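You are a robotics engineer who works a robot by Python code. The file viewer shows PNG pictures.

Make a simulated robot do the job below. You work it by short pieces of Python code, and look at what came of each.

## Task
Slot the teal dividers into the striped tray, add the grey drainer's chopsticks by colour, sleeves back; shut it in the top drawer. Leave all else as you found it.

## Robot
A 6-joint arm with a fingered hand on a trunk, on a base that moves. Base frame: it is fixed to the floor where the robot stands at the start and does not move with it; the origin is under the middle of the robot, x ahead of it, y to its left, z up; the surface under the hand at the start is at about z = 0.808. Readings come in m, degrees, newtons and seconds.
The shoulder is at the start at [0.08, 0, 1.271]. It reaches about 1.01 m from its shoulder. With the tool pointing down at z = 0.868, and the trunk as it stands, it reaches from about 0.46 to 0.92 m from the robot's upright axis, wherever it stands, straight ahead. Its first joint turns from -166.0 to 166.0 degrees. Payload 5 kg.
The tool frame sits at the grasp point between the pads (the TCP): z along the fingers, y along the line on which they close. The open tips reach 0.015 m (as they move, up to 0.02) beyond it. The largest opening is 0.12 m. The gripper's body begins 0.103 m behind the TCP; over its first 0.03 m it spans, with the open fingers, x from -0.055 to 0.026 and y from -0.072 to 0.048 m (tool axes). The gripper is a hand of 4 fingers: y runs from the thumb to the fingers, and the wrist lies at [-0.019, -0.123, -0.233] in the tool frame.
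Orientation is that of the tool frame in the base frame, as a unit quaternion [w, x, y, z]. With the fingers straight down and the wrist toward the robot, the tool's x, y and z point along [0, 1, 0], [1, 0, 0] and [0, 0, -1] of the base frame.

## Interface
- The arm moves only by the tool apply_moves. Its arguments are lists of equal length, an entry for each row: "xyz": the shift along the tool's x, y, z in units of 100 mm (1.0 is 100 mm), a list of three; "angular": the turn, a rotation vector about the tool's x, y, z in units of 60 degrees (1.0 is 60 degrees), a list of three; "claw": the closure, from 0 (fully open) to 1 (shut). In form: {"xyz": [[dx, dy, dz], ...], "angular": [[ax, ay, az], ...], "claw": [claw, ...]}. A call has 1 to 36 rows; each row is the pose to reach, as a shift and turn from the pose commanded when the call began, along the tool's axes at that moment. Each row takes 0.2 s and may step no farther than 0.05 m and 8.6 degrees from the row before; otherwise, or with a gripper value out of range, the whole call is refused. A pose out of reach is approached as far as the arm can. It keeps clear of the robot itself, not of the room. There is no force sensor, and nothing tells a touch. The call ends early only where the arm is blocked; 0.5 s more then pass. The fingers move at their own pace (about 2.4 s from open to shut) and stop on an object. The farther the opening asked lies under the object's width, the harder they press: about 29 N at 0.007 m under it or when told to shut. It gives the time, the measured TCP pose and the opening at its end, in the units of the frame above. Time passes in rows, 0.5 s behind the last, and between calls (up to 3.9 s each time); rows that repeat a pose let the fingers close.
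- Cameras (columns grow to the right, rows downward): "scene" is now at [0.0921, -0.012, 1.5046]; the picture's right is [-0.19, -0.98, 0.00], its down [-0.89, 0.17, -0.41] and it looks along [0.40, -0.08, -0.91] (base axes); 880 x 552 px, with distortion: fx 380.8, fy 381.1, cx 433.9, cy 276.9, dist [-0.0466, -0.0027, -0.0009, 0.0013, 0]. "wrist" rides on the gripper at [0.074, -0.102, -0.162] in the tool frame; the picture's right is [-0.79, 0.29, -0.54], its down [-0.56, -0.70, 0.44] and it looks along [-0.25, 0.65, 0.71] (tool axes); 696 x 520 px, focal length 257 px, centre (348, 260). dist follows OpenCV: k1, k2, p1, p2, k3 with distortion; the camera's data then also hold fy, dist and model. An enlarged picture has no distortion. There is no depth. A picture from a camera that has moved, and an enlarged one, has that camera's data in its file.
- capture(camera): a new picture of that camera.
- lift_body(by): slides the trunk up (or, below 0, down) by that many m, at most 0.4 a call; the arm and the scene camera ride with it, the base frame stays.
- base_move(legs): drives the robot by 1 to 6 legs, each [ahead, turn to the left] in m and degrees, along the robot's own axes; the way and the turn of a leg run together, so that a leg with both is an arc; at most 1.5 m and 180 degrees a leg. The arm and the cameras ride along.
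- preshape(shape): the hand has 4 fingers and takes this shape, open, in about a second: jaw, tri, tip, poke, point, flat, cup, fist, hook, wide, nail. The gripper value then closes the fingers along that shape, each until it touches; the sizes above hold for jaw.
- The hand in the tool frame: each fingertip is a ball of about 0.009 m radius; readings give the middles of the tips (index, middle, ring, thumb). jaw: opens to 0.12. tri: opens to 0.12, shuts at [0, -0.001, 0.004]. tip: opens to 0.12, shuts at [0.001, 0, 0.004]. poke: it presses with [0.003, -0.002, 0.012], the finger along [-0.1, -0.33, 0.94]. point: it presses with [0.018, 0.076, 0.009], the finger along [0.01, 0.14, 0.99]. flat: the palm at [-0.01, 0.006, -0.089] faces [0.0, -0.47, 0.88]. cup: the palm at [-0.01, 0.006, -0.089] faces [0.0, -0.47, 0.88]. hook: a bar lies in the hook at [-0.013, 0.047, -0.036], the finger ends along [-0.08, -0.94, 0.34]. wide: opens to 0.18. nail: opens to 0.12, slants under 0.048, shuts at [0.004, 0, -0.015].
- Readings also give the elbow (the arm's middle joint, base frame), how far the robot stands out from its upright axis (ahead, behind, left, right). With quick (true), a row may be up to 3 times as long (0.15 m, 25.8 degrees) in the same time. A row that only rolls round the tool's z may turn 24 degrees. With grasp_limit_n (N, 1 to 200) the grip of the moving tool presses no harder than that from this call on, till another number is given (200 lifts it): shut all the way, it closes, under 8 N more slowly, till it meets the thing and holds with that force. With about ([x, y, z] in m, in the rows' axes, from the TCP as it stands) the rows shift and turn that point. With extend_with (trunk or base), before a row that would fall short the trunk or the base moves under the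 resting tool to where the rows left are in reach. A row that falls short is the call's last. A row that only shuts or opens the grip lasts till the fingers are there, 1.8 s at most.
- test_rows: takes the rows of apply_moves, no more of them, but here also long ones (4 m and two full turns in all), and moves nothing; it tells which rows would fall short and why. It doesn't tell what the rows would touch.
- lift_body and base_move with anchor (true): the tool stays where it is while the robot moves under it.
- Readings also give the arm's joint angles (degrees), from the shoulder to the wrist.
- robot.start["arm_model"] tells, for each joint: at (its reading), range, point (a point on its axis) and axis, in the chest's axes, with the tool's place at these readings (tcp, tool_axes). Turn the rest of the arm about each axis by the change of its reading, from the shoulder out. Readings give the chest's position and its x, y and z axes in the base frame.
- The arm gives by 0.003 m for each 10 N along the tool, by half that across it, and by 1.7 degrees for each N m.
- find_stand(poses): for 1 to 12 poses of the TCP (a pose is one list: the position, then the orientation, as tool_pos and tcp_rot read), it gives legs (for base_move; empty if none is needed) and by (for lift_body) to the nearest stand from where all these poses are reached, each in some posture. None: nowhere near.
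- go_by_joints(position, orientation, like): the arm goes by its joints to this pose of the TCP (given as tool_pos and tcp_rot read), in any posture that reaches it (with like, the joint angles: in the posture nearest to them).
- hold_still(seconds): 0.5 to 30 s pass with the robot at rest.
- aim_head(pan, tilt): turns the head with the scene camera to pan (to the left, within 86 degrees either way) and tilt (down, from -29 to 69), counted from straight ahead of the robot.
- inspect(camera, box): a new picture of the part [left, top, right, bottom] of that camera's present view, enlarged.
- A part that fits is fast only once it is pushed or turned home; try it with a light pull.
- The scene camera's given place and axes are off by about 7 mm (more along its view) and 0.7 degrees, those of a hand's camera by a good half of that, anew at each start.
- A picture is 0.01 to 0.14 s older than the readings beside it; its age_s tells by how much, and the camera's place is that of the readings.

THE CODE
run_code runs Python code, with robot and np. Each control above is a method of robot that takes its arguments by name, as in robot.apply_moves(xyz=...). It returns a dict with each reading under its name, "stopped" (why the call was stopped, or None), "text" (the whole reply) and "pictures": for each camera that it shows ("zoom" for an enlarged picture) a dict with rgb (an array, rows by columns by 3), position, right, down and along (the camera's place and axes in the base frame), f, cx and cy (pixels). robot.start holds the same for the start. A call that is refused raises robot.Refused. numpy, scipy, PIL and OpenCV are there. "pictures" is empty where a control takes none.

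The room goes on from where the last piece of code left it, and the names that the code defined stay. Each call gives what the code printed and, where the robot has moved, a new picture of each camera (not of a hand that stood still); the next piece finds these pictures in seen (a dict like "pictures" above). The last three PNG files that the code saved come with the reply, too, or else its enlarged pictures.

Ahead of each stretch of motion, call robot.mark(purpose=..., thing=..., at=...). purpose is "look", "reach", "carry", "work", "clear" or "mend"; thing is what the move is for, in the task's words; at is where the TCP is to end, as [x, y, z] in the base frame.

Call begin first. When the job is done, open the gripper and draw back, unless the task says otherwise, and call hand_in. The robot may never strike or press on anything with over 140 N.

Request:
begin()

```text
The code runs in /workdir/runs/start0.
time: 0.0
tool_pos: [0.6494, 0.2983, 0.8407]
tcp_rot: [0.0, 0.707, 0.707, 0.001]
gripper_width: 0.1196
shape: jaw
fingertips: [[0.0081, 0.0684, 0.0039], [-0.0143, 0.0692, 0.0052], [-0.036, 0.069, 0.0], [-0.0004, -0.0687, 0.0025]]
joint angles: [-32.0, 26.9, 0.0, 95.5, -18.6, -89.8, 26.6]
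elbow: [0.2647, 0.1167, 0.9263]
trunk travel left (down, up): [-0.55, 0.29]
robot x, y, heading: [0.0027, -0.0, 0.1]
stands out: [0.741, 0.296, 0.39, 0.338]
chest position: [0.0004, 0.0008, 1.2707]
chest axes: [[1.0, 0.0, -0.0001], [0.0, 1.0, -0.0001], [0.0001, 0.0001, 1.0]]
head pan, tilt: [-11.1, 65.7]
at 0 s; pictures: scene, wrist
```

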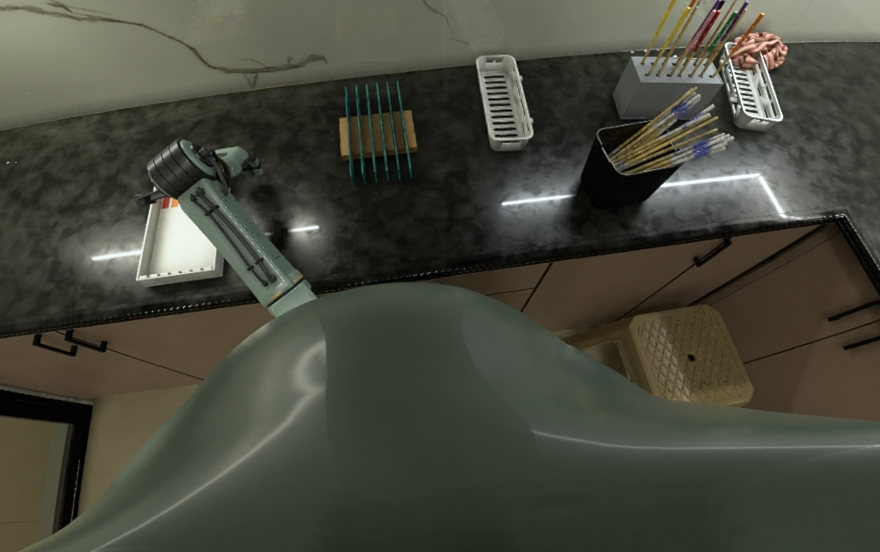

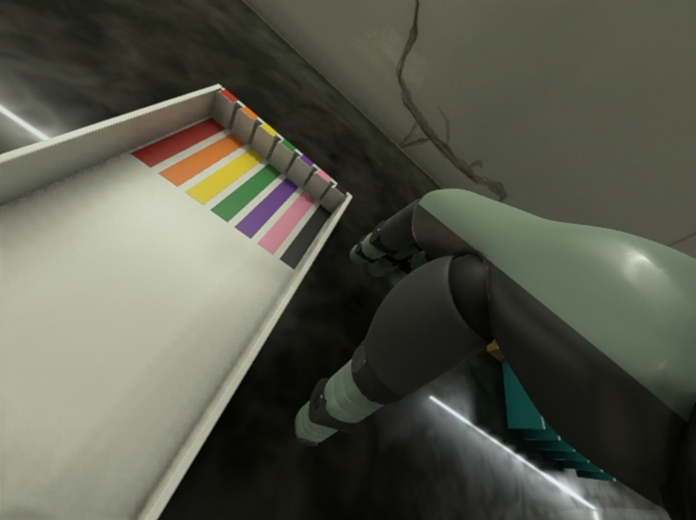

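```python
import numpy as np, cv2, json
from PIL import Image
print({k:(v if k not in('pictures',) else None) for k,v in robot.start.items()})
for k,v in robot.start['pictures'].items():
    print(k,{a:b for a,b in v.items() if a!='rgb'})
def zoom(cam,box,name):
    r=robot.inspect(camera=cam,box=box)
    p=r['pictures']['zoom']
    Image.fromarray(p['rgb']).save(name+'.png')
    print(name,p['rgb'].shape,{a:b for a,b in p.items() if a!='rgb'})
    return p
z1=zoom('scene',[590,0,810,140],'z1')
z2=zoom('scene',[310,60,470,200],'z2')
z3=zoom('scene',[100,130,300,300],'z3')
```

```text
{'stopped': None, 'text': 'time: 0.0\ntool_pos: [0.6494, 0.2983, 0.8407]\ntcp_rot: [0.0, 0.707, 0.707, 0.001]\ngripper_width: 0.1196\nshape: jaw\nfingertips: [[0.0081, 0.0684, 0.0039], [-0.0143, 0.0692, 0.0052], [-0.036, 0.069, 0.0], [-0.0004, -0.0687, 0.0025]]\njoint angles: [-32.0, 26.9, 0.0, 95.5, -18.6, -89.8, 26.6]\nelbow: [0.2647, 0.1167, 0.9263]\ntrunk travel left (down, up): [-0.55, 0.29]\nrobot x, y, heading: [0.0027, -0.0, 0.1]\nstands out: [0.741, 0.296, 0.39, 0.338]\nchest position: [0.0004, 0.0008, 1.2707]\nchest axes: [[1.0, 0.0, -0.0001], [0.0, 1.0, -0.0001], [0.0001, 0.0001, 1.0]]\nhead pan, tilt: [-11.1, 65.7]', 'time': 0.0, 'tool_pos': [0.6494, 0.2983, 0.8407], 'tcp_rot': [0.0, 0.707, 0.707, 0.001], 'gripper_width': 0.1196, 'shape': 'jaw', 'fingertips': [[0.0081, 0.0684, 0.0039], [-0.0143, 0.0692, 0.0052], [-0.036, 0.069, 0.0], [-0.0004, -0.0687, 0.0025]], 'joint angles': [-32.0, 26.9, 0.0, 95.5, -18.6, -89.8, 26.6], 'elbow': [0.2647, 0.1167, 0.9263], 'trunk travel left (down, up)': [-0.55, 0.29], 'robot x, y, heading': [0.0027, -0.0, 0.1], 'stands out': [0.741, 0.296, 0.39, 0.338], 'chest position': [0.0004, 0.0008, 1.2707], 'chest axes': [[1.0, 0.0, -0.0001], [0.0, 1.0,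 -0.0001], [0.0001, 0.0001, 1.0]], 'head pan, tilt': [-11.1, 65.7], 'pictures': None, 'arm_model': {'at': [-32.04, 26.86, 0.0, 95.46, -18.6, -89.76, 26.63], 'range': [[-164.0, 164.0], [-66.0, 124.0], [0.0, 0.0], [2.0, 147.0], [-164.0, 164.0], [-115.0, 115.0], [-172.0, 172.0]], 'point': [[0.0799, -0.0001, 0.1051], [0.0799, -0.0001, 0.0001], [0.1267, 0.0292, -0.1089], [0.2651, 0.1158, -0.3456], [0.3606, 0.1755, -0.3202], [0.5262, 0.2791, -0.1966], [0.5683, 0.2792, -0.2525]], 'axis': [[0.0001, 0.0001, -1.0], [0.5305, -0.8477, 0.0], [0.0, 0.0, 0.0], [0.5305, -0.8477, 0.0], [0.7163, 0.4482, 0.5347], [0.3582, -0.8939, 0.2694], [0.6018, 0.0004, -0.7987]], 'slides': [False, False, False, False, False, False, False], 'tcp': [0.6491, 0.2987, -0.4296], 'tool_axes': [[-0.0002, 1.0, 0.0004], [1.0, 0.0002, -0.0001], [-0.0001, 0.0004, -1.0]]}}
scene {'position': array([ 0.0921, -0.012 ,  1.5046]), 'right': array([-1.921e-01, -9.814e-01,  1.000e-04]), 'down': array([-0.8946,  0.175 , -0.4112]), 'along': array([ 0.4035, -0.0791, -0.9116]), 'f': 380.8, 'cx': 433.9, 'cy': 276.9, 'fy': 381.1, 'dist': array([-0.0466, -0.0027, -0.0009,  0.0013,  0.    ]), 'model': 'radial', 'age_s': 0.043}
wrist {'position': array([0.5479, 0.3708, 1.0032]), 'right': array([ 0.2891, -0.7903,  0.5402]), 'down': array([-0.6998, -0.5596, -0.4441]), 'along': array([ 0.6533, -0.2496, -0.7148]), 'f': 257.1, 'cx': 348.0, 'cy': 260.0, 'age_s': 0.03}
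z1 (548, 880, 3) {'position': array([ 0.0921, -0.012 ,  1.5046]), 'right': array([-1.921e-01, -9.814e-01,  1.000e-04]), 'down': array([-0.8946,  0.175 , -0.4112]), 'along': array([ 0.4035, -0.0791, -0.9116]), 'f': 1270.3, 'cx': -510.2, 'cy': 1010.2, 'age_s': 0.043}
z2 (548, 880, 3) {'position': array([ 0.0921, -0.012 ,  1.5046]), 'right': array([-1.921e-01, -9.814e-01,  1.000e-04]), 'down': array([-0.8946,  0.175 , -0.4112]), 'along': array([ 0.4035, -0.0791, -0.9116]), 'f': 1446.7, 'cx': 611.5, 'cy': 840.7, 'age_s': 0.043}
z3 (548, 880, 3) {'position': array([ 0.0921, -0.012 ,  1.5046]), 'right': array([-1.921e-01, -9.814e-01,  1.000e-04]), 'down': array([-0.8946,  0.175 , -0.4112]), 'along': array([ 0.4035, -0.0791, -0.9116]), 'f': 1167.3, 'cx': 1187.5, 'cy': 473.4, 'age_s': 0.043}
at 0 s; pictures: z1.png, z2.png, z3.png
```

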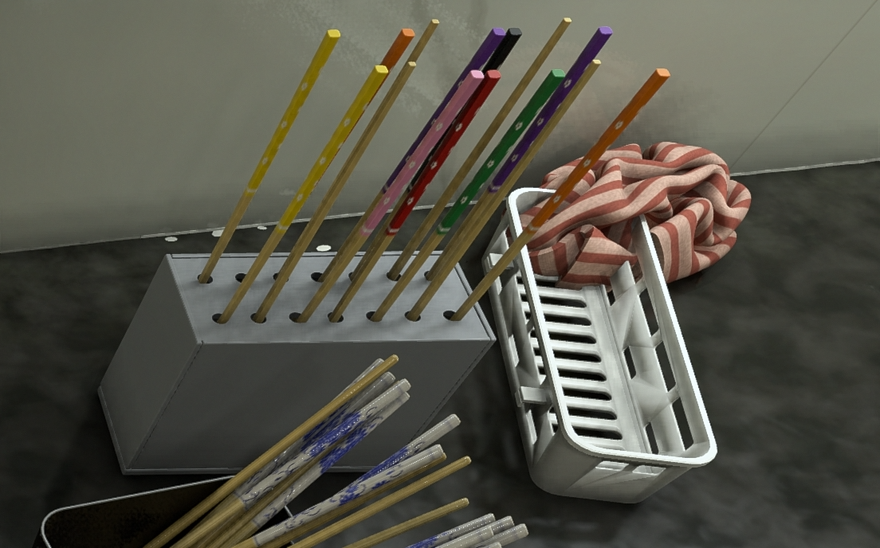

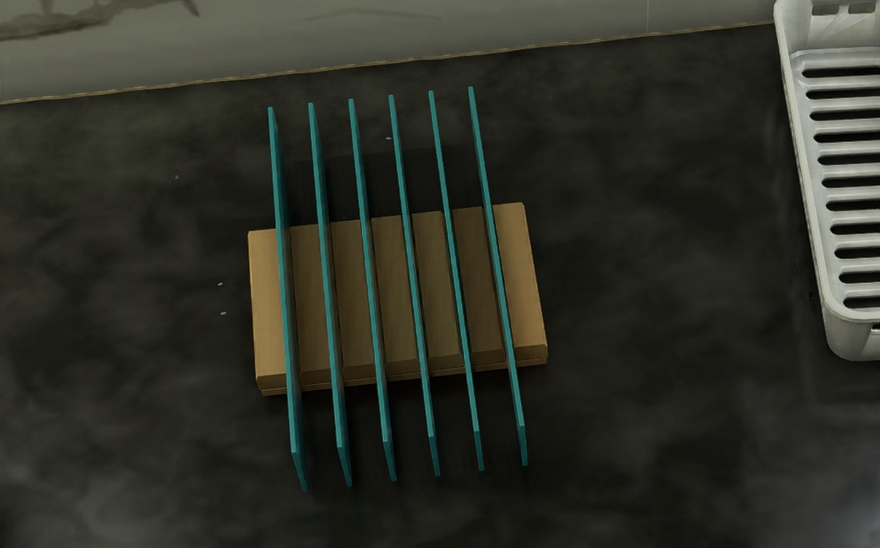

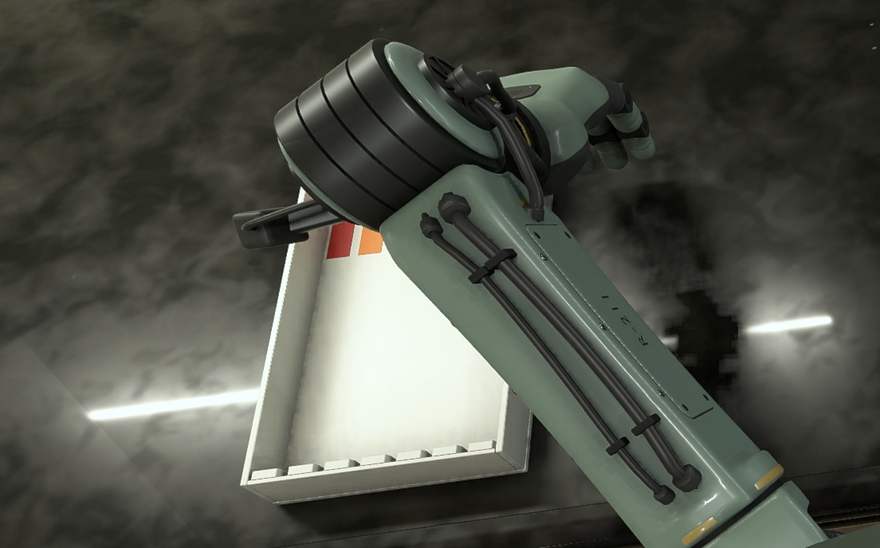

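```python
from scipy.spatial.transform import Rotation as Rot
def ray(p,u,v):
    f=p['f']; fy=p.get('fy',f)
    if 'dist' in p and p['dist'] is not None:
        K=np.array([[f,0,p['cx']],[0,fy,p['cy']],[0,0,1]])
        x,y=cv2.undistortPoints(np.array([[[u,v]]],float),K,np.array(p['dist'],float))[0,0]
    else:
        x=(u-p['cx'])/f; y=(v-p['cy'])/fy
    d=np.array(p['right'])*x+np.array(p['down'])*y+np.array(p['along'])
    return np.array(p['position'],float),d/np.linalg.norm(d)
def onz(p,u,v,z):
    o,d=ray(p,u,v); return o+d*(z-o[2])/d[2]
def onplane(p,u,v,p0,n):
    o,d=ray(p,u,v); n=np.array(n,float); return o+d*((np.array(p0)-o)@n)/(d@n)
def proj(p,X):
    X=np.atleast_2d(X)-np.array(p['position'])
    c=np.stack([X@np.array(p['right']),X@np.array(p['down']),X@np.array(p['along'])],1)
    x=c[:,0]/c[:,2]; y=c[:,1]/c[:,2]
    if 'dist' in p and p['dist'] is not None:
        k1,k2,p1,p2,k3=p['dist']; r2=x*x+y*y; s=1+k1*r2+k2*r2*r2+k3*r2**3
        x,y=x*s+2*p1*x*y+p2*(r2+2*x*x), y*s+p1*(r2+2*y*y)+2*p2*x*y
    return np.stack([x*p['f']+p['cx'],y*p.get('fy',p['f'])+p['cy']],1)
def tri(obs):
    A=np.zeros((3,3));b=np.zeros(3);rs=[]
    for p,u,v in obs:
        o,d=ray(p,u,v); M=np.eye(3)-np.outer(d,d); A+=M;b+=M@o; rs.append((o,M))
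    X=np.linalg.solve(A,b)
    return X,[float(np.linalg.norm(M@(X-o))) for o,M in rs]
np.set_printoptions(precision=4,suppress=True,linewidth=160)
S0=robot.start['pictures']['scene']; W0=robot.start['pictures']['wrist']
for n,(u,v) in dict(edgeL=(100,322),edgeM=(500,263),edgeR=(835,213),wallL=(100,108),wallM=(450,66),tray=(140,285),tray2=(222,277),stand=(341,160),stand2=(417,150),gd1=(619,119),gd2=(705,119)).items():
    print(n,onz(S0,u,v,0.808))
z4=zoom('scene',[440,200,880,440],'z1')
z5=zoom('scene',[0,270,330,480],'z2')
z6=zoom('wrist',[120,60,380,280],'z3')
```

```text
edgeL [0.431 0.599 0.808]
edgeM [ 0.405  -0.2109  0.808 ]
edgeR [ 0.3803 -1.0167  0.808 ]
wallL [1.0614 0.7156 0.808 ]
wallM [ 1.0098 -0.236   0.808 ]
tray [0.4981 0.5243 0.808 ]
tray2 [0.4831 0.3522 0.808 ]
stand [0.7376 0.0841 0.808 ]
stand2 [ 0.7323 -0.0963  0.808 ]
gd1 [ 0.7391 -0.6142  0.808 ]
gd2 [ 0.7026 -0.8405  0.808 ]
z1 (548, 880, 3) {'position': array([ 0.0921, -0.012 ,  1.5046]), 'right': array([-0.1921, -0.9814,  0.0001]), 'down': array([-0.8946,  0.175 , -0.4112]), 'along': array([ 0.4035, -0.0791, -0.9116]), 'f': 689.3, 'cx': -11.1, 'cy': 185.5, 'age_s': 0.043}
z2 (548, 880, 3) {'position': array([ 0.0921, -0.012 ,  1.5046]), 'right': array([-0.1921, -0.9814,  0.0001]), 'down': array([-0.8946,  0.175 , -0.4112]), 'along': array([ 0.4035, -0.0791, -0.9116]), 'f': 873.9, 'cx': 1119.4, 'cy': 19.9, 'age_s': 0.043}
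z3 (520, 696, 3) {'position': array([0.5479, 0.3708, 1.0032]), 'right': array([ 0.2891, -0.7903,  0.5402]), 'down': array([-0.6998, -0.5596, -0.4441]), 'along': array([ 0.6533, -0.2496, -0.7148]), 'f': 607.8, 'cx': 579.6, 'cy': 472.7, 'age_s': 0.03}
at 0 s; pictures: z1.png, z2.png, z3.png
```

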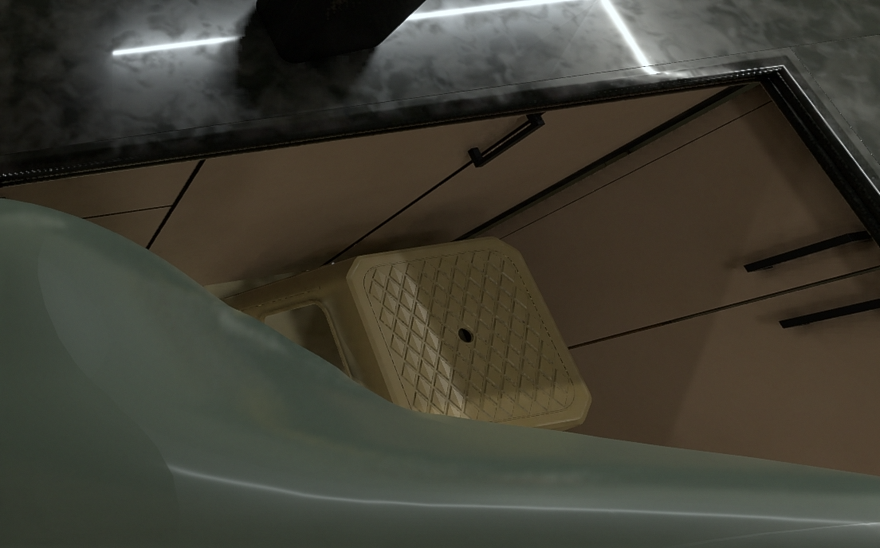

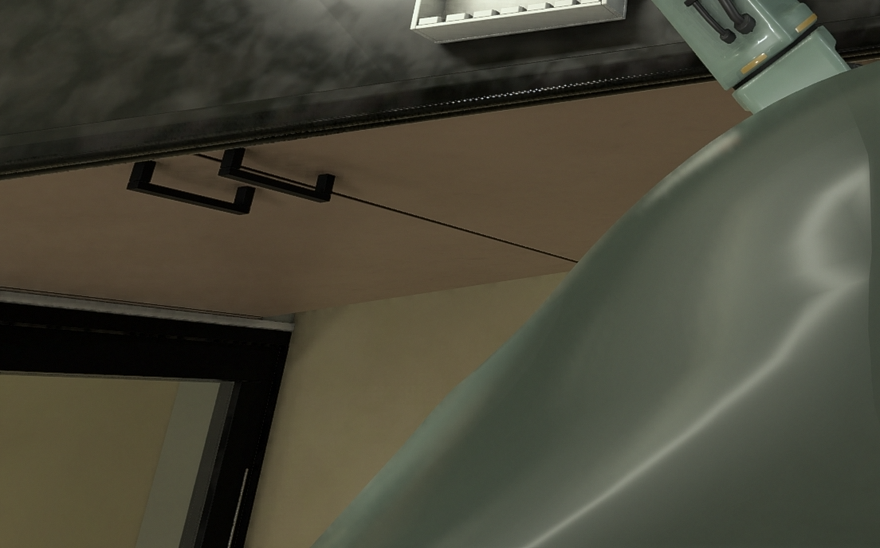

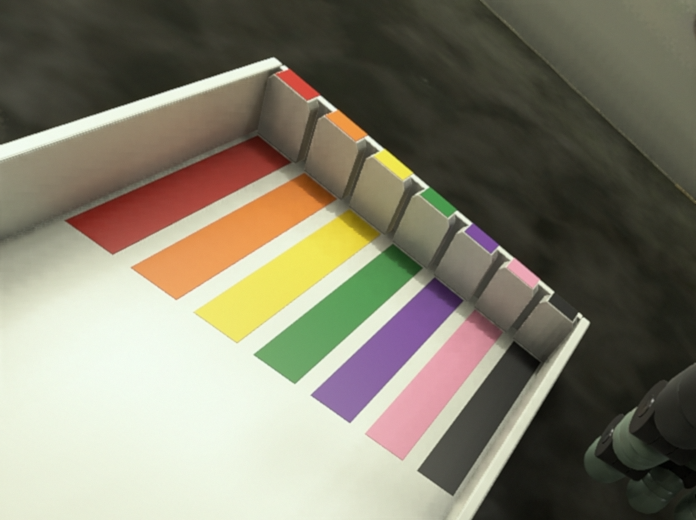

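```python
z7=zoom('wrist',[200,75,316,162],'z1')
z8=zoom('wrist',[260,140,376,227],'z2')
z9=zoom('scene',[125,225,235,295],'z3')
```

```text
z1 (520, 696, 3) {'position': array([0.5479, 0.3708, 1.0032]), 'right': array([ 0.2891, -0.7903,  0.5402]), 'down': array([-0.6998, -0.5596, -0.4441]), 'along': array([ 0.6533, -0.2496, -0.7148]), 'f': 1536.9, 'cx': 885.9, 'cy': 1105.7, 'age_s': 0.03}
z2 (520, 696, 3) {'position': array([0.5479, 0.3708, 1.0032]), 'right': array([ 0.2891, -0.7903,  0.5402]), 'down': array([-0.6998, -0.5596, -0.4441]), 'along': array([ 0.6533, -0.2496, -0.7148]), 'f': 1536.9, 'cx': 527.3, 'cy': 717.2, 'age_s': 0.03}
z3 (548, 880, 3) {'position': array([ 0.0921, -0.012 ,  1.5046]), 'right': array([-0.1921, -0.9814,  0.0001]), 'down': array([-0.8946,  0.175 , -0.4112]), 'along': array([ 0.4035, -0.0791, -0.9116]), 'f': 2809.6, 'cx': 2370.5, 'cy': 401.9, 'age_s': 0.043}
at 0 s; pictures: z1.png, z2.png, z3.png
```

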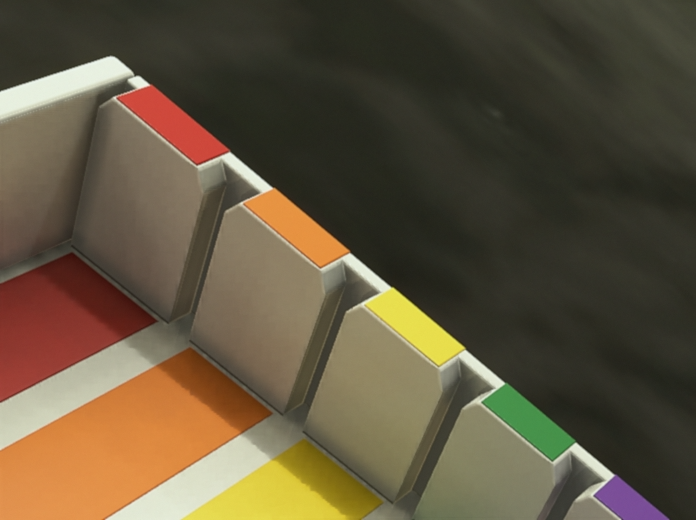

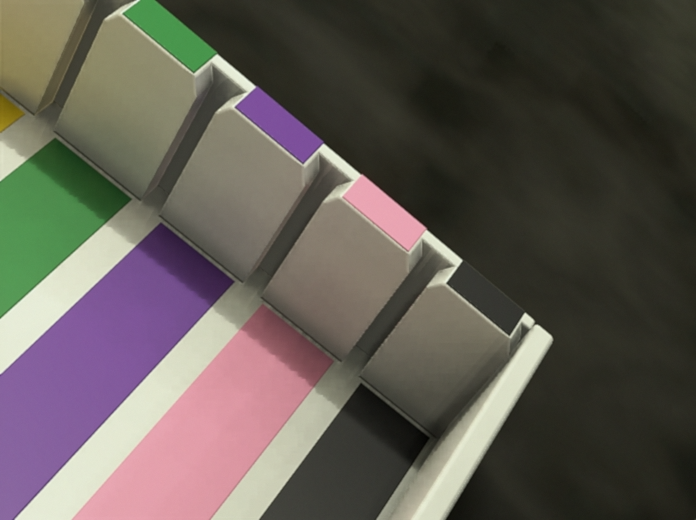

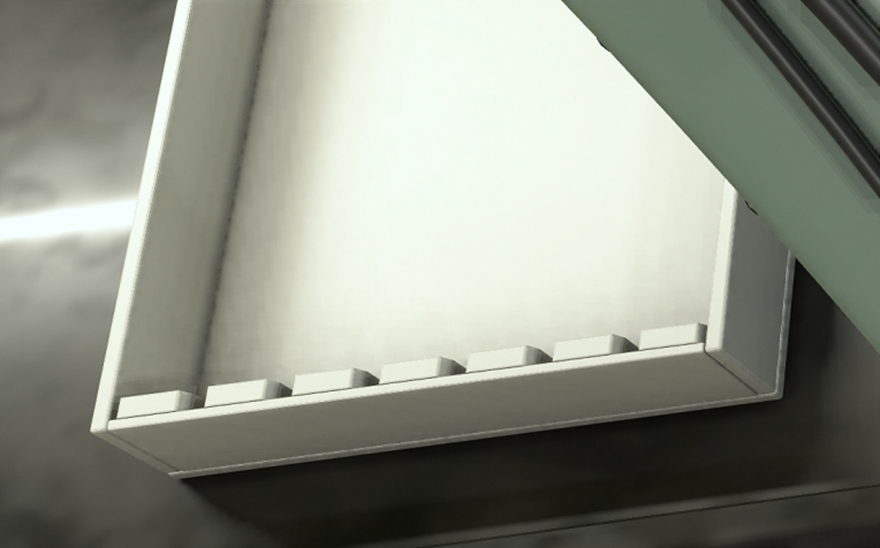

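```python
zf=0.811
print('stripes near corners (wrist z6)')
for n,(u,v) in dict(red_nl=(66,220),red_nr=(113,253),or_nl=(131,268),or_nr=(177,299),ye_nl=(193,313),ye_nr=(237,343),gr_nl=(253,355),gr_nr=(295,383),pu_nl=(311,396),pu_nr=(350,421),pi_nl=(365,434),pi_nr=(403,459),bk_nl=(417,470),bk_nr=(453,495)).items():
    print(n,onz(z6,u,v,zf))
print('far'); 
for n,(u,v) in dict(red_fl=(74,252),red_fr=(155,323),or_fl=(192,348),or_fr=(271,413),ye_fl=(304,438),ye_fr=(380,502)).items():
    print(n,onz(z7,u,v,zf))
for z in (0.84,0.845,0.85):
    print(z,[onz(z7,u,v,z) for u,v in [(117,97),(150,86),(197,165),(229,152),(243,203),(320,268)]])
print('scene bottom corners',onz(z9,170,477,0.808),onz(z9,783,398,0.808))
for z in (0.84,0.845,0.85):
    print(z,onz(z9,91,431,z),onz(z9,722,351,z))
print('scene stripes',[onz(z3,u,v,zf) for u,v in [(327,259),(350,257),(358,255),(381,252)]])
print('dividers')
for z in (0.84,0.85,0.86):
    print(z,[onz(z2,u,v,z) for u,v in [(270,108),(294,452),(471,88),(522,425)]])
for z in (0.808,0.815,0.82):
    print(z,[onz(z2,u,v,z) for u,v in [(305,490),(525,465)]])
print('stand',[onz(z2,u,v,0.808) for u,v in [(262,396),(548,364)]])
print('drainer bottom',[onz(z1,u,v,0.808) for u,v in [(122,474),(98,392)]])
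for z in (0.9,0.91,0.92,0.93):
    print(z,[onz(z1,u,v,z) for u,v in [(199,343),(167,255),(495,341),(455,253)]])
```

```text
stripes near corners (wrist z6)
red_nl [0.6843 0.4976 0.811 ]
red_nr [0.6836 0.4818 0.811 ]
or_nl [0.6826 0.4749 0.811 ]
or_nr [0.6824 0.459  0.811 ]
ye_nl [0.6812 0.4525 0.811 ]
ye_nr [0.6809 0.4363 0.811 ]
gr_nl [0.6804 0.4301 0.811 ]
gr_nr [0.6802 0.4141 0.811 ]
pu_nl [0.6794 0.4073 0.811 ]
pu_nr [0.6796 0.3919 0.811 ]
pi_nl [0.6784 0.3851 0.811 ]
pi_nr [0.6784 0.3692 0.811 ]
bk_nl [0.6777 0.3628 0.811 ]
bk_nr [0.6772 0.3468 0.811 ]
far
red_fl [0.7747 0.4929 0.811 ]
red_fr [0.7728 0.4768 0.811 ]
or_fl [0.7734 0.4703 0.811 ]
or_fr [0.7723 0.4547 0.811 ]
ye_fl [0.7722 0.4483 0.811 ]
ye_fr [0.7708 0.4324 0.811 ]
0.84 [array([0.7757, 0.4915, 0.84  ]), array([0.7833, 0.491 , 0.84  ]), array([0.7747, 0.4773, 0.84  ]), array([0.7827, 0.4768, 0.84  ]), array([0.7743, 0.4691, 0.84  ]), array([0.7735, 0.455 , 0.84  ])]
0.845 [array([0.7687, 0.4878, 0.845 ]), array([0.7761, 0.4873, 0.845 ]), array([0.7677, 0.4741, 0.845 ]), array([0.7755, 0.4736, 0.845 ]), array([0.7674, 0.4661, 0.845 ]), array([0.7665, 0.4524, 0.845 ])]
0.85 [array([0.7617, 0.4841, 0.85  ]), array([0.7689, 0.4837, 0.85  ]), array([0.7608, 0.4708, 0.85  ]), array([0.7683, 0.4703, 0.85  ]), array([0.7605, 0.4631, 0.85  ]), array([0.7596, 0.4498, 0.85  ])]
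scene bottom corners [0.4923 0.5121 0.808 ] [0.4845 0.3513 0.808 ]
0.84 [0.4912 0.5097 0.84  ] [0.4834 0.3508 0.84  ]
0.845 [0.4882 0.5057 0.845 ] [0.4805 0.348  0.845 ]
0.85 [0.4852 0.5018 0.85  ] [0.4775 0.3453 0.85  ]
scene stripes [array([0.6806, 0.4958, 0.811 ]), array([0.6792, 0.48  , 0.811 ]), array([0.6799, 0.4745, 0.811 ]), array([0.6794, 0.4587, 0.811 ])]
dividers
0.84 [array([0.9443, 0.0484, 0.84  ]), array([0.6612, 0.0621, 0.84  ]), array([ 0.9376, -0.0833,  0.84  ]), array([ 0.6553, -0.0695,  0.84  ])]
0.85 [array([0.9315, 0.0475, 0.85  ]), array([0.6526, 0.0609, 0.85  ]), array([ 0.9249, -0.0822,  0.85  ]), array([ 0.6469, -0.0687,  0.85  ])]
0.86 [array([0.9187, 0.0466, 0.86  ]), array([0.6441, 0.0598, 0.86  ]), array([ 0.9122, -0.0811,  0.86  ]), array([ 0.6384, -0.0678,  0.86  ])]
0.808 [array([0.6593, 0.0621, 0.808 ]), array([ 0.6524, -0.069 ,  0.808 ])]
0.815 [array([0.6536, 0.0614, 0.815 ]), array([ 0.6467, -0.0684,  0.815 ])]
0.82 [array([0.6495, 0.0608, 0.82  ]), array([ 0.6427, -0.068 ,  0.82  ])]
stand [array([0.7352, 0.0804, 0.808 ]), array([ 0.7264, -0.0961,  0.808 ])]
drainer bottom [array([ 0.7392, -0.6174,  0.808 ]), array([ 0.8234, -0.6329,  0.808 ])]
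0.9 [array([ 0.758 , -0.6369,  0.9   ]), array([ 0.847 , -0.6522,  0.9   ]), array([ 0.7209, -0.8367,  0.9   ]), array([ 0.8095, -0.8549,  0.9   ])]
0.91 [array([ 0.747 , -0.6266,  0.91  ]), array([ 0.8345, -0.6416,  0.91  ]), array([ 0.7105, -0.8231,  0.91  ]), array([ 0.7977, -0.841 ,  0.91  ])]
0.92 [array([ 0.736 , -0.6162,  0.92  ]), array([ 0.822, -0.631,  0.92 ]), array([ 0.7001, -0.8094,  0.92  ]), array([ 0.7858, -0.827 ,  0.92  ])]
0.93 [array([ 0.725 , -0.6059,  0.93  ]), array([ 0.8096, -0.6204,  0.93  ]), array([ 0.6897, -0.7958,  0.93  ]), array([ 0.7739, -0.8131,  0.93  ])]
at 0 s; pictures: none, as the robot has not moved
```

```python
import time
AM=robot.start['arm_model']
q0=np.array(AM['at']); JP=np.array(AM['point']); JA=np.array(AM['axis']); JR=np.array(AM['range'])
T0p=np.array(AM['tcp']); T0R=np.array(AM['tool_axes']).T
U,_,Vt=np.linalg.svd(T0R); T0R=U@Vt
IDX=[0,1,3,4,5,6]
def rv(v): return Rot.from_rotvec(v).as_matrix()
def fk(q):
    R=np.eye(3); t=np.zeros(3); pts=[];axs=[]
    for i in IDX:
        a=JA[i]/np.linalg.norm(JA[i])
        pts.append(R@JP[i]+t); axs.append(R@a)
        Ri=rv(a*np.radians(q[i]-q0[i])); t=t+R@(JP[i]-Ri@JP[i]); R=R@Ri
    return R@T0p+t,R@T0R,np.array(pts),np.array(axs)
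def ik(p,R,qi,chest=(0,0,1.2707),head=0.0,it=60):
    Rc=rv([0,0,np.radians(head)])
    p=Rc.T@(np.array(p)-np.array(chest)); R=Rc.T@R
    q=np.array(qi,float)
    for k in range(it):
        pp,RR,pts,axs=fk(q)
        e=np.r_[p-pp,0.3*Rot.from_matrix(R@RR.T).as_rotvec()]
        if np.linalg.norm(e)<1e-5: break
        J=np.vstack([np.cross(axs,pp-pts).T,0.3*axs.T])
        dq=J.T@np.linalg.solve(J@J.T+1e-5*np.eye(6),e)
        m=np.abs(dq).max()
        if m>0.3: dq*=0.3/m
        q[IDX]+=np.degrees(dq); q=np.clip(q,JR[:,0],JR[:,1])
    pp,RR,pts,axs=fk(q)
    err=np.linalg.norm(np.r_[p-pp,0.3*Rot.from_matrix(R@RR.T).as_rotvec()])
    return q,err,(Rc@pts.T).T+np.array(chest)
def Rdown(yaw):
    # tool z down, tool y along base direction yaw (deg)
    y=np.array([np.cos(np.radians(yaw)),np.sin(np.radians(yaw)),0]); z=np.array([0,0,-1.]); return np.stack([np.cross(y,z),y,z],1)
def quat2R(q): return Rot.from_quat([q[1],q[2],q[3],q[0]]).as_matrix()
def R2quat(R):
    x,y,z,w=Rot.from_matrix(R).as_quat(); return [w,x,y,z]
for yaw in (87,-93):
    for p in [(0.80,0.055,0.84),(0.795,-0.076,0.84),(0.64,0.48,0.84),(0.635,0.37,0.84),(0.64,0.48,0.92)]:
        q=q0.copy()
        for s in np.linspace(0,1,10):
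            q,e,pts=ik(np.array([0.6494,0.2983,0.9])*(1-s)+s*np.array(p),Rdown(yaw*s),q)
        print(yaw,p,q.round(0),round(e,4),pts[2])
print('black holder',[onz(S0,u,v,0.808) for u,v in [(596,208),(642,203),(581,189)]])
for z in (0.95,0.97,0.99): print(z,[onz(S0,u,v,z) for u,v in [(598,130),(620,175),(680,165),(660,120)]])
for z in (1.03,1.06): print(z,[onz(S0,u,v,z) for u,v in [(695,90),(716,108),(733,138),(726,149)]])
print('white basket',[onz(S0,u,v,0.808) for u,v in [(493,151),(527,149)]],[onz(S0,u,v,0.86) for u,v in [(476,58),(514,56),(493,142),(534,138)]])
for z in (0.2,0.3,0.4): print('stool',z,[onz(S0,u,v,z) for u,v in [(628,320),(715,305),(752,400),(660,400),(570,338)]])
```

```text
87 (0.8, 0.055, 0.84) [  5.  71.   0.   9.  37. -83. -98.] 0.0115 [ 0.4751 -0.0371  1.1724]
87 (0.795, -0.076, 0.84) [  15.   74.    0.    2.   35.  -86. -108.] 0.0328 [ 0.4681 -0.1066  1.1987]
87 (0.64, 0.48, 0.84) [-32.  49.   0.  53.  30. -81. -54.] 0.0 [0.3641 0.1766 1.0358]
87 (0.635, 0.37, 0.84) [-23.  40.   0.  72.  33. -93. -56.] 0.0 [0.3454 0.115  0.9818]
87 (0.64, 0.48, 0.92) [-32.  53.   0.  61.  30. -90. -49.] 0.0 [0.3747 0.1832 1.0546]
-93 (0.8, 0.055, 0.84) [-14.  69.   0.  13. -35. -94. 109.] 0.0053 [0.4622 0.0966 1.1626]
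-93 (0.795, -0.076, 0.84) [ -4.  57.   0.  39. -37. -98.  92.] 0.0 [0.4408 0.0245 1.08  ]
-93 (0.64, 0.48, 0.84) [ -48.   75.    0.    2.  -20. -106.  142.] 0.0918 [0.351  0.2992 1.2063]
-93 (0.635, 0.37, 0.84) [ -42.   74.    0.    2.  -25. -103.  136.] 0.0117 [0.3771 0.2706 1.1958]
-93 (0.64, 0.48, 0.92) [ -48.   73.    0.   19.  -23. -115.  136.] 0.0594 [0.349  0.297  1.1898]
black holder [array([ 0.4951, -0.4551,  0.808 ]), array([ 0.4886, -0.5632,  0.808 ]), array([ 0.5502, -0.4403,  0.808 ])]
0.95 [array([ 0.5864, -0.4376,  0.95  ]), array([ 0.4737, -0.4363,  0.95  ]), array([ 0.4756, -0.561 ,  0.95  ]), array([ 0.5906, -0.5747,  0.95  ])]
0.97 [array([ 0.5686, -0.4222,  0.97  ]), array([ 0.4599, -0.421 ,  0.97  ]), array([ 0.4618, -0.5412,  0.97  ]), array([ 0.5727, -0.5544,  0.97  ])]
0.99 [array([ 0.5507, -0.4069,  0.99  ]), array([ 0.4462, -0.4057,  0.99  ]), array([ 0.4479, -0.5214,  0.99  ]), array([ 0.5547, -0.5341,  0.99  ])]
1.03 [array([ 0.5788, -0.595 ,  1.03  ]), array([ 0.5299, -0.6113,  1.03  ]), array([ 0.4591, -0.6045,  1.03  ]), array([ 0.4385, -0.5785,  1.03  ])]
1.06 [array([ 0.548 , -0.5581,  1.06  ]), array([ 0.5023, -0.5734,  1.06  ]), array([ 0.4359, -0.567 ,  1.06  ]), array([ 0.4166, -0.5427,  1.06  ])]
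white basket [array([ 0.6948, -0.2728,  0.808 ]), array([ 0.6857, -0.3542,  0.808 ])] [array([ 0.9591, -0.2911,  0.86  ]), array([ 0.9491, -0.3893,  0.86  ]), array([ 0.6751, -0.26  ,  0.86  ]), array([ 0.6695, -0.3538,  0.86  ])]
stool 0.2 [array([ 0.3667, -0.7808,  0.2   ]), array([ 0.3548, -1.1311,  0.2   ]), array([ 0.0106, -1.0972,  0.2   ]), array([ 0.0811, -0.7796,  0.2   ]), array([ 0.3454, -0.5506,  0.2   ])]
stool 0.3 [array([ 0.3457, -0.7219,  0.3   ]), array([ 0.3346, -1.0454,  0.3   ]), array([ 0.0168, -1.014 ,  0.3   ]), array([ 0.082 , -0.7208,  0.3   ]), array([ 0.326 , -0.5093,  0.3   ])]
stool 0.4 [array([ 0.3246, -0.663 ,  0.4   ]), array([ 0.3145, -0.9596,  0.4   ]), array([ 0.0231, -0.9308,  0.4   ]), array([ 0.0828, -0.6619,  0.4   ]), array([ 0.3066, -0.468 ,  0.4   ])]
at 0 s; pictures: none, as the robot has not moved
```

```python
from scipy.spatial.transform import Slerp
ST=dict(p=np.array(robot.start['tool_pos']),R=Rdown(0),claw=0.0,last=robot.start)
LOG=[]
def upd(r):
    ST['last']=r
    ST['mp']=np.array(r['tool_pos']); ST['mR']=quat2R(r['tcp_rot']); ST['q']=np.array(r['joint angles'])
    ST['chest']=np.array(r['chest position']); ca=np.array(r['chest axes']); ST['head']=np.degrees(np.arctan2(ca[0][1],ca[0][0]))
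upd(robot.start)
def resync():
    ST['p']=ST['mp'].copy(); ST['R']=ST['mR'].copy()
def show(r=None):
    r=r or ST['last']
    dR=np.degrees(Rot.from_matrix(ST['mR']@ST['R'].T).as_rotvec())
    print('t',r['time'],'pos',r['tool_pos'],'dpos mm',((ST['mp']-ST['p'])*1e3).round(1),'drot',dR.round(2),'w',r['gripper_width'],'q',r['joint angles'],'chest',r['chest position'],'stop',r['stopped'])
def path(wps,start=None,vs=0.045,va=7.8,blend=0.04,ease=True):
    """wps: list of (p,R,claw[,vs]); corners rounded; returns list of (p,R,claw) rows"""
    p0,R0,c0=start if start is not None else (ST['p'],ST['R'],ST['claw'])
    P=[np.array(p0,float)];Rs=[R0];C=[c0];V=[]
    for w in wps:
        P.append(np.array(w[0],float)); Rs.append(w[1] if w[1] is not None else Rs[-1]); C.append(w[2] if w[2] is not None else C[-1]); V.append(w[3] if len(w)>3 else vs)
    dur=[]
    for i in range(len(V)):
        a=np.degrees(Rot.from_matrix(Rs[i+1]@Rs[i].T).magnitude())
        dur.append(max(np.linalg.norm(P[i+1]-P[i])/V[i],a/va,1e-3))
    T=np.r_[0,np.cumsum(dur)]; P=np.array(P); sl=Slerp(T,Rot.from_matrix(np.array(Rs)))
    w=1.0 if ease else 0.0   # box smoothing over +-w rows: rounds corners, eases ends
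    n=int(np.ceil(T[-1]+2*w-1e-6)); rows=[]
    for k in range(1,n+1):
        t=-w+(T[-1]+2*w)*k/n
        ts=np.clip(t+np.linspace(-w,w,9),0,T[-1])
        p=np.array([np.interp(ts,T,P[:,j]).mean() for j in range(3)])
        R=sl(ts).mean().as_matrix()
        rows.append((p,R,float(np.interp(np.clip(t+w,0,T[-1]),T,C))))
    return rows
def rel(rows):
    xyz=[];ang=[];cl=[]
    for p,R,c in rows:
        xyz.append((ST['R'].T@(p-ST['p'])/0.1).tolist())
        ang.append((np.degrees(Rot.from_matrix(ST['R'].T@R).as_rotvec())/60).tolist()); cl.append(float(np.clip(c,0,1)))
    return dict(xyz=xyz,angular=ang,claw=cl)
def run(rows,quiet=False,**kw):
    r=None
    while rows:
        # keep the turn of one call under 170 deg
        n=min(36,len(rows))
        for i in range(n):
            if np.degrees(Rot.from_matrix(ST['R'].T@rows[i][1]).magnitude())>170: n=i;break
        part,rows=rows[:n],rows[n:]
        r=robot.apply_moves(**rel(part),**kw)
        ST['p'],ST['R'],ST['claw']=np.array(part[-1][0],float),part[-1][1],part[-1][2]
        upd(r); LOG.append({k:v for k,v in r.items() if k!='pictures'})
        if not quiet: show(r)
        if r['stopped'] or np.linalg.norm(ST['mp']-ST['p'])>0.008:
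            print('!!! SHORT',r['text']); raise RuntimeError('move fell short')
    return r
def check(rows,q=None,chest=None,head=None,verbose=True):
    q=ST['q'].copy() if q is None else q; chest=ST['chest'] if chest is None else chest; head=ST['head'] if head is None else head
    worst=0;qs=[];el=[]
    for p,R,c in rows:
        q,e,pts=ik(p,R,q,chest,head); worst=max(worst,e); qs.append(q); el.append(pts[2])
    qs=np.array(qs); el=np.array(el)
    if verbose: print('n',len(rows),'err',round(worst,4),'qmin',qs.min(0).round(0),'qmax',qs.max(0).round(0),'maxstep',np.abs(np.diff(qs,axis=0)).max().round(1) if len(qs)>1 else 0,'elbow low',el[el[:,2].argmin()])
    return worst,qs,el
def claw(w): return 1-w/0.12
def pose(p,R): return list(map(float,p))+list(map(float,R2quat(R)))
def Rzy(z,y):
    z=np.array(z,float);z/=np.linalg.norm(z);y=np.array(y,float);y-=z*(y@z);y/=np.linalg.norm(y);return np.stack([np.cross(y,z),y,z],1)
r=robot.find_stand(poses=[pose((0.80,-0.076,0.84),Rdown(87)),pose((0.64,0.48,0.84),Rdown(87))]); print(r['text'])
Rs=Rzy((-0.18,-0.98,0),(0.98,-0.18,0))
r=robot.find_stand(poses=[pose((0.78,-0.81,1.04),Rs),pose((0.76,-0.64,1.04),Rs)]); print(r['text'])
r=robot.find_stand(poses=[pose((0.78,-0.81,1.04),Rs),pose((0.76,-0.64,1.04),Rs),pose((0.70,0.48,0.85),Rdown(87))]); print(r['text'])
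r=robot.find_stand(poses=[pose((1.3,0,1.0),Rzy((1,0,0),(0,0,-1)))]); print(r['text'])
```

```text
legs: [[0.0, -45.0], [0.1061, 0.0], [0.0, 45.0]]
by: -0.1
legs: [[0.0, -71.6], [0.2372, 0.0], [0.0, 41.6]]
by: -0.2
legs: None
by: None
legs: None
by: None
at 0 s; pictures: scene, wrist
```

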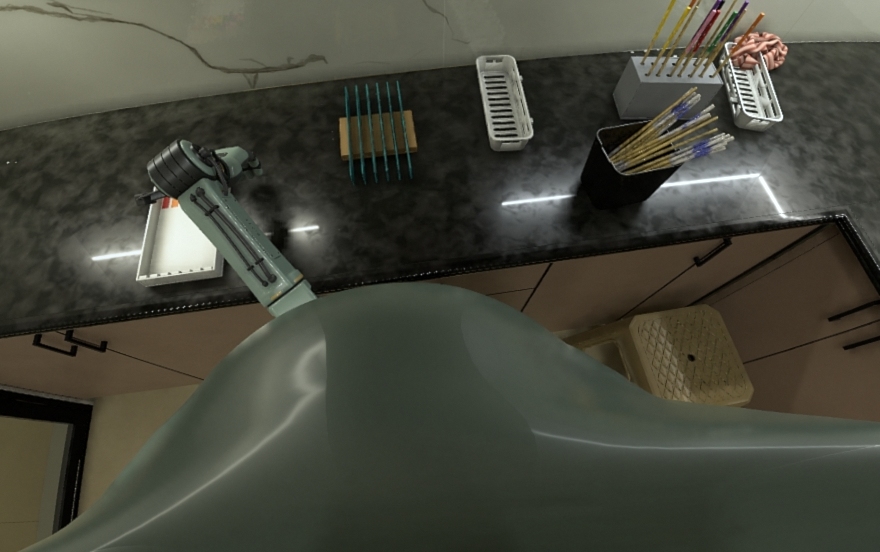

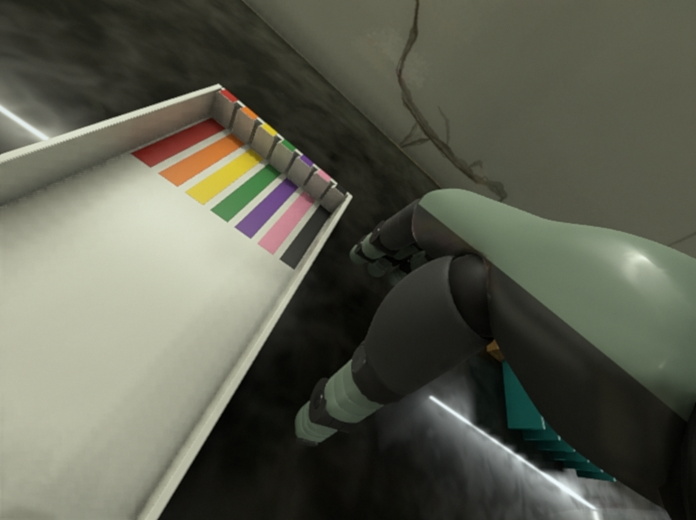

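```python
robot.mark(purpose='reach',thing='teal divider',at=[0.79,0.055,0.90])
r=robot.base_move(legs=[[0.06,0]]); upd(r); resync(); print(r['text'])
PICS={}
def snap(tag,cam='wrist',box=None):
    p=robot.capture(camera=cam)['pictures'][cam] if box is None else robot.inspect(camera=cam,box=[int(b) for b in box])['pictures']['zoom']
    p=dict(p); p['cam']=cam; p['tp']=ST['mp'].copy(); p['tR']=ST['mR'].copy(); p['cp']=ST['p'].copy(); p['cR']=ST['R'].copy(); p['q']=ST['q'].copy(); p['chest']=ST['chest'].copy()
    PICS[tag]=p; return p
def save(p,name): Image.fromarray(p['rgb']).save(name+'.png')
snap('w1'); snap('w1a','wrist',[130,100,330,250])
r=robot.preshape(shape='tri'); upd(r); print(r['fingertips'],r['gripper_width'])
ST['R']=Rdown(np.degrees(np.arctan2(ST['mR'][1,1],ST['mR'][0,1])))
rows=path([((0.715,0.28,0.90),Rdown(5),0.2),((0.79,0.058,0.90),Rdown(87.2),claw(0.016))])
check(rows); run(rows)
print(ST['last']['fingertips'])
```

```text
time: 1.6
tool_pos: [0.7083, 0.2989, 0.8421]
tcp_rot: [0.0, 0.707, 0.707, 0.001]
gripper_width: 0.1195
shape: jaw
fingertips: [[0.0081, 0.0684, 0.0039], [-0.0143, 0.0692, 0.0052], [-0.036, 0.069, 0.0], [-0.0004, -0.0687, 0.0025]]
joint angles: [-32.0, 26.9, 0.0, 95.5, -18.6, -89.8, 26.6]
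elbow: [0.3247, 0.1157, 0.9222]
trunk travel left (down, up): [-0.55, 0.29]
robot x, y, heading: [0.0581, -0.0008, 0.0]
stands out: [0.74, 0.296, 0.39, 0.338]
chest position: [0.0596, -0.0007, 1.2704]
chest axes: [[1.0, 0.0, 0.0007], [0.0, 1.0, 0.0], [-0.0007, 0.0, 1.0]]
head pan, tilt: [-11.1, 65.7]
[[0.0119, 0.0679, 0.0045], [-0.0107, 0.0697, 0.005], [-0.0327, -0.0095, -0.0588], [-0.0002, -0.0693, 0.0025]] 0.1186
n 14 err 0.0 qmin [ -31.   28.    0.   62.  -18. -109.  -78.] qmax [  6.  50.   0. 102.  40. -91.  25.] maxstep 9.3 elbow low [0.329  0.1157 0.9268]
t 5.8 pos [0.7911, 0.0585, 0.9007] dpos mm [1.1 0.5 0.7] drot [-0.11  0.23 -0.06] w 0.0172 q [5.7, 50.4, 0.0, 61.5, 39.4, -109.2, -78.3] chest [0.0596, -0.0002, 1.2699] stop None
[[0.0111, 0.016, 0.0049], [-0.0109, 0.0151, 0.0038], [-0.0326, -0.0079, -0.066], [0.0002, -0.0164, 0.0038]]
at 6 s; pictures: scene, wrist, 018_zoom.png
```

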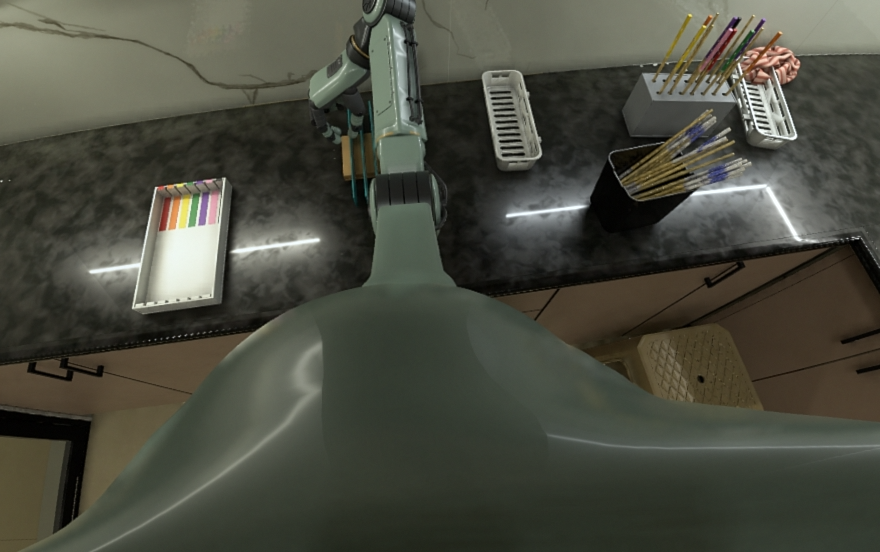

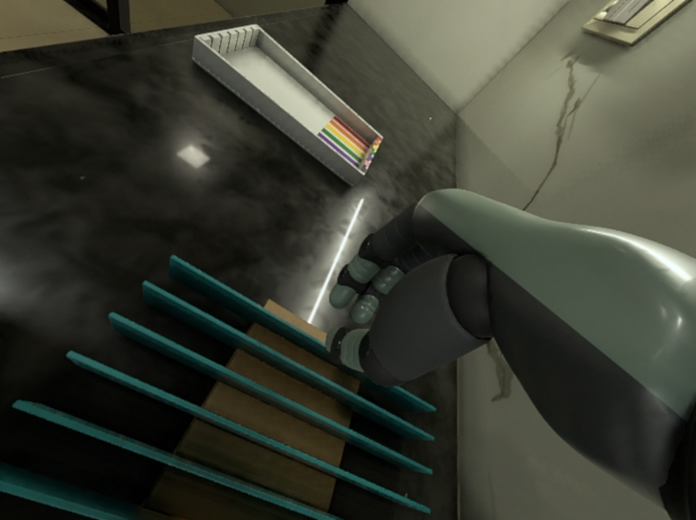

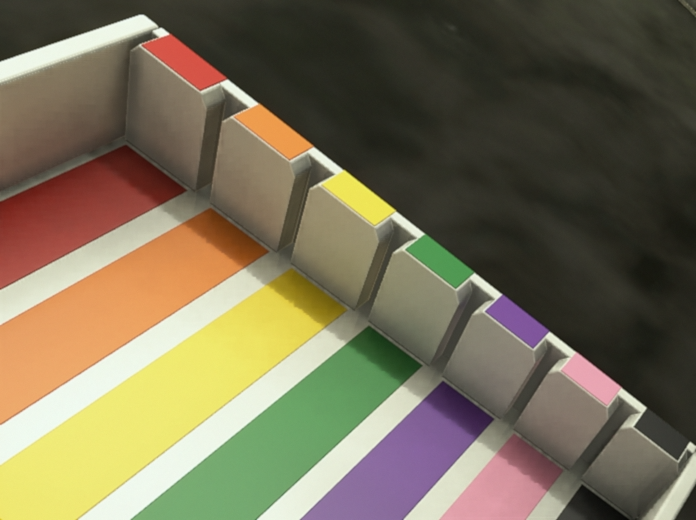

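```python
snap('w2'); 
save(snap('w2a','wrist',[90,240,230,345]),'z1')
save(snap('w2b','wrist',[340,385,480,490]),'z2')
save(snap('w2c','wrist',[290,250,430,355]),'z3')
snap('w2d','wrist',[180,15,300,105]); snap('w2e','wrist',[290,105,406,192]); snap('w2f','wrist',[0,330,140,435])
snap('s2','scene'); snap('s2a','scene',[130,165,260,245]); snap('s2b','scene',[115,255,245,325]); snap('s2c','scene',[290,70,420,215]); snap('s2d','scene',[615,5,795,140]); snap('s2e','scene',[580,100,770,235])
for k in ['w2','w2a']: print({a:b for a,b in PICS[k].items() if a!='rgb'})
```

```text
{'position': array([ 0.713 , -0.0398,  1.0608]), 'right': array([0.8052, 0.2494, 0.5379]), 'down': array([ 0.5219, -0.7287, -0.4434]), 'along': array([ 0.2814,  0.6379, -0.7169]), 'f': 257.1, 'cx': 348.0, 'cy': 260.0, 'age_s': 0.031, 'cam': 'wrist', 'tp': array([0.7911, 0.0585, 0.9007]), 'tR': array([[-0.9987,  0.05  , -0.004 ],
       [ 0.05  ,  0.9987, -0.0019],
       [ 0.0039, -0.0021, -1.    ]]), 'cp': array([0.79 , 0.058, 0.9  ]), 'cR': array([[-0.9988,  0.0488,  0.    ],
       [ 0.0488,  0.9988,  0.    ],
       [ 0.    ,  0.    , -1.    ]]), 'q': array([   5.7,   50.4,    0. ,   61.5,   39.4, -109.2,  -78.3]), 'chest': array([ 0.0596, -0.0002,  1.2699])}
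{'position': array([ 0.713 , -0.0398,  1.0608]), 'right': array([0.8052, 0.2494, 0.5379]), 'down': array([ 0.5219, -0.7287, -0.4434]), 'along': array([ 0.2814,  0.6379, -0.7169]), 'f': 1273.4, 'cx': 1279.0, 'cy': 99.0, 'age_s': 0.031, 'cam': 'wrist', 'tp': array([0.7911, 0.0585, 0.9007]), 'tR': array([[-0.9987,  0.05  , -0.004 ],
       [ 0.05  ,  0.9987, -0.0019],
       [ 0.0039, -0.0021, -1.    ]]), 'cp': array([0.79 , 0.058, 0.9  ]), 'cR': array([[-0.9988,  0.0488,  0.    ],
       [ 0.0488,  0.9988,  0.    ],
       [ 0.    ,  0.    , -1.    ]]), 'q': array([   5.7,   50.4,    0. ,   61.5,   39.4, -109.2,  -78.3]), 'chest': array([ 0.0596, -0.0002,  1.2699])}
at 6 s; pictures: z1.png, z2.png, z3.png
```

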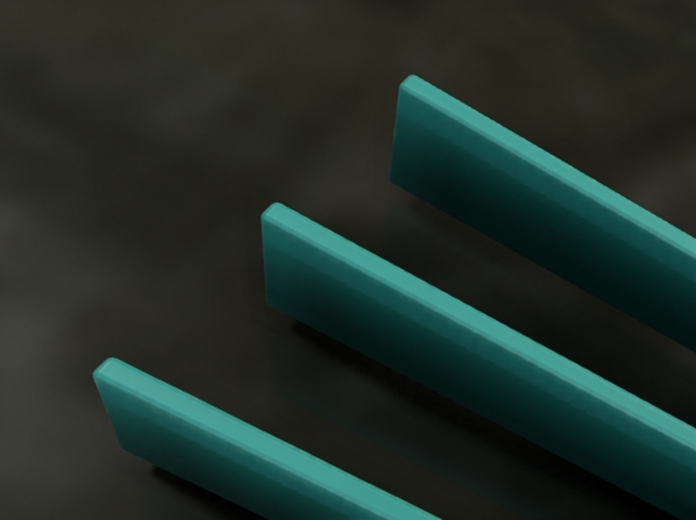

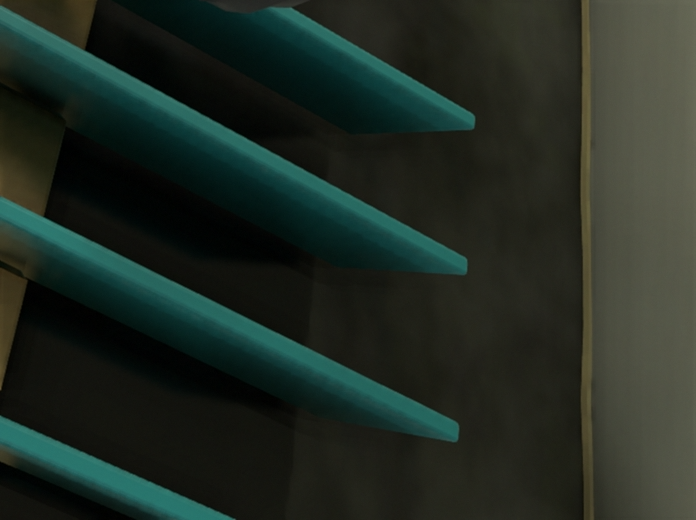

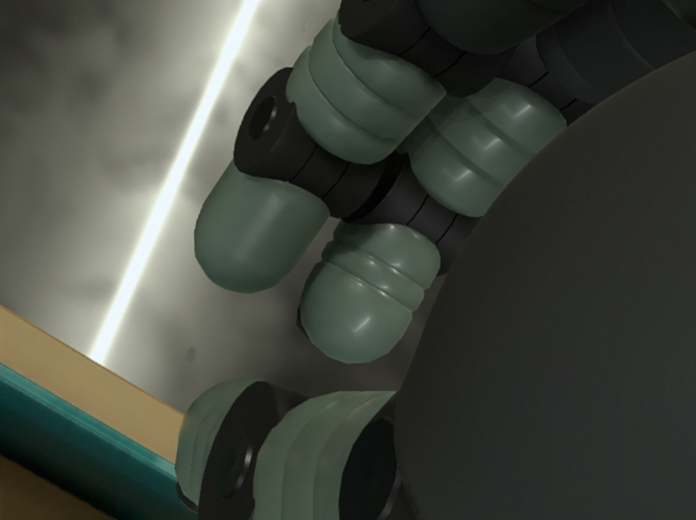

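```python
save(PICS['s2a'],'z1');save(PICS['s2b'],'z2');save(PICS['s2c'],'z3')
```

```text
at 6 s; pictures: z1.png, z2.png, z3.png
```

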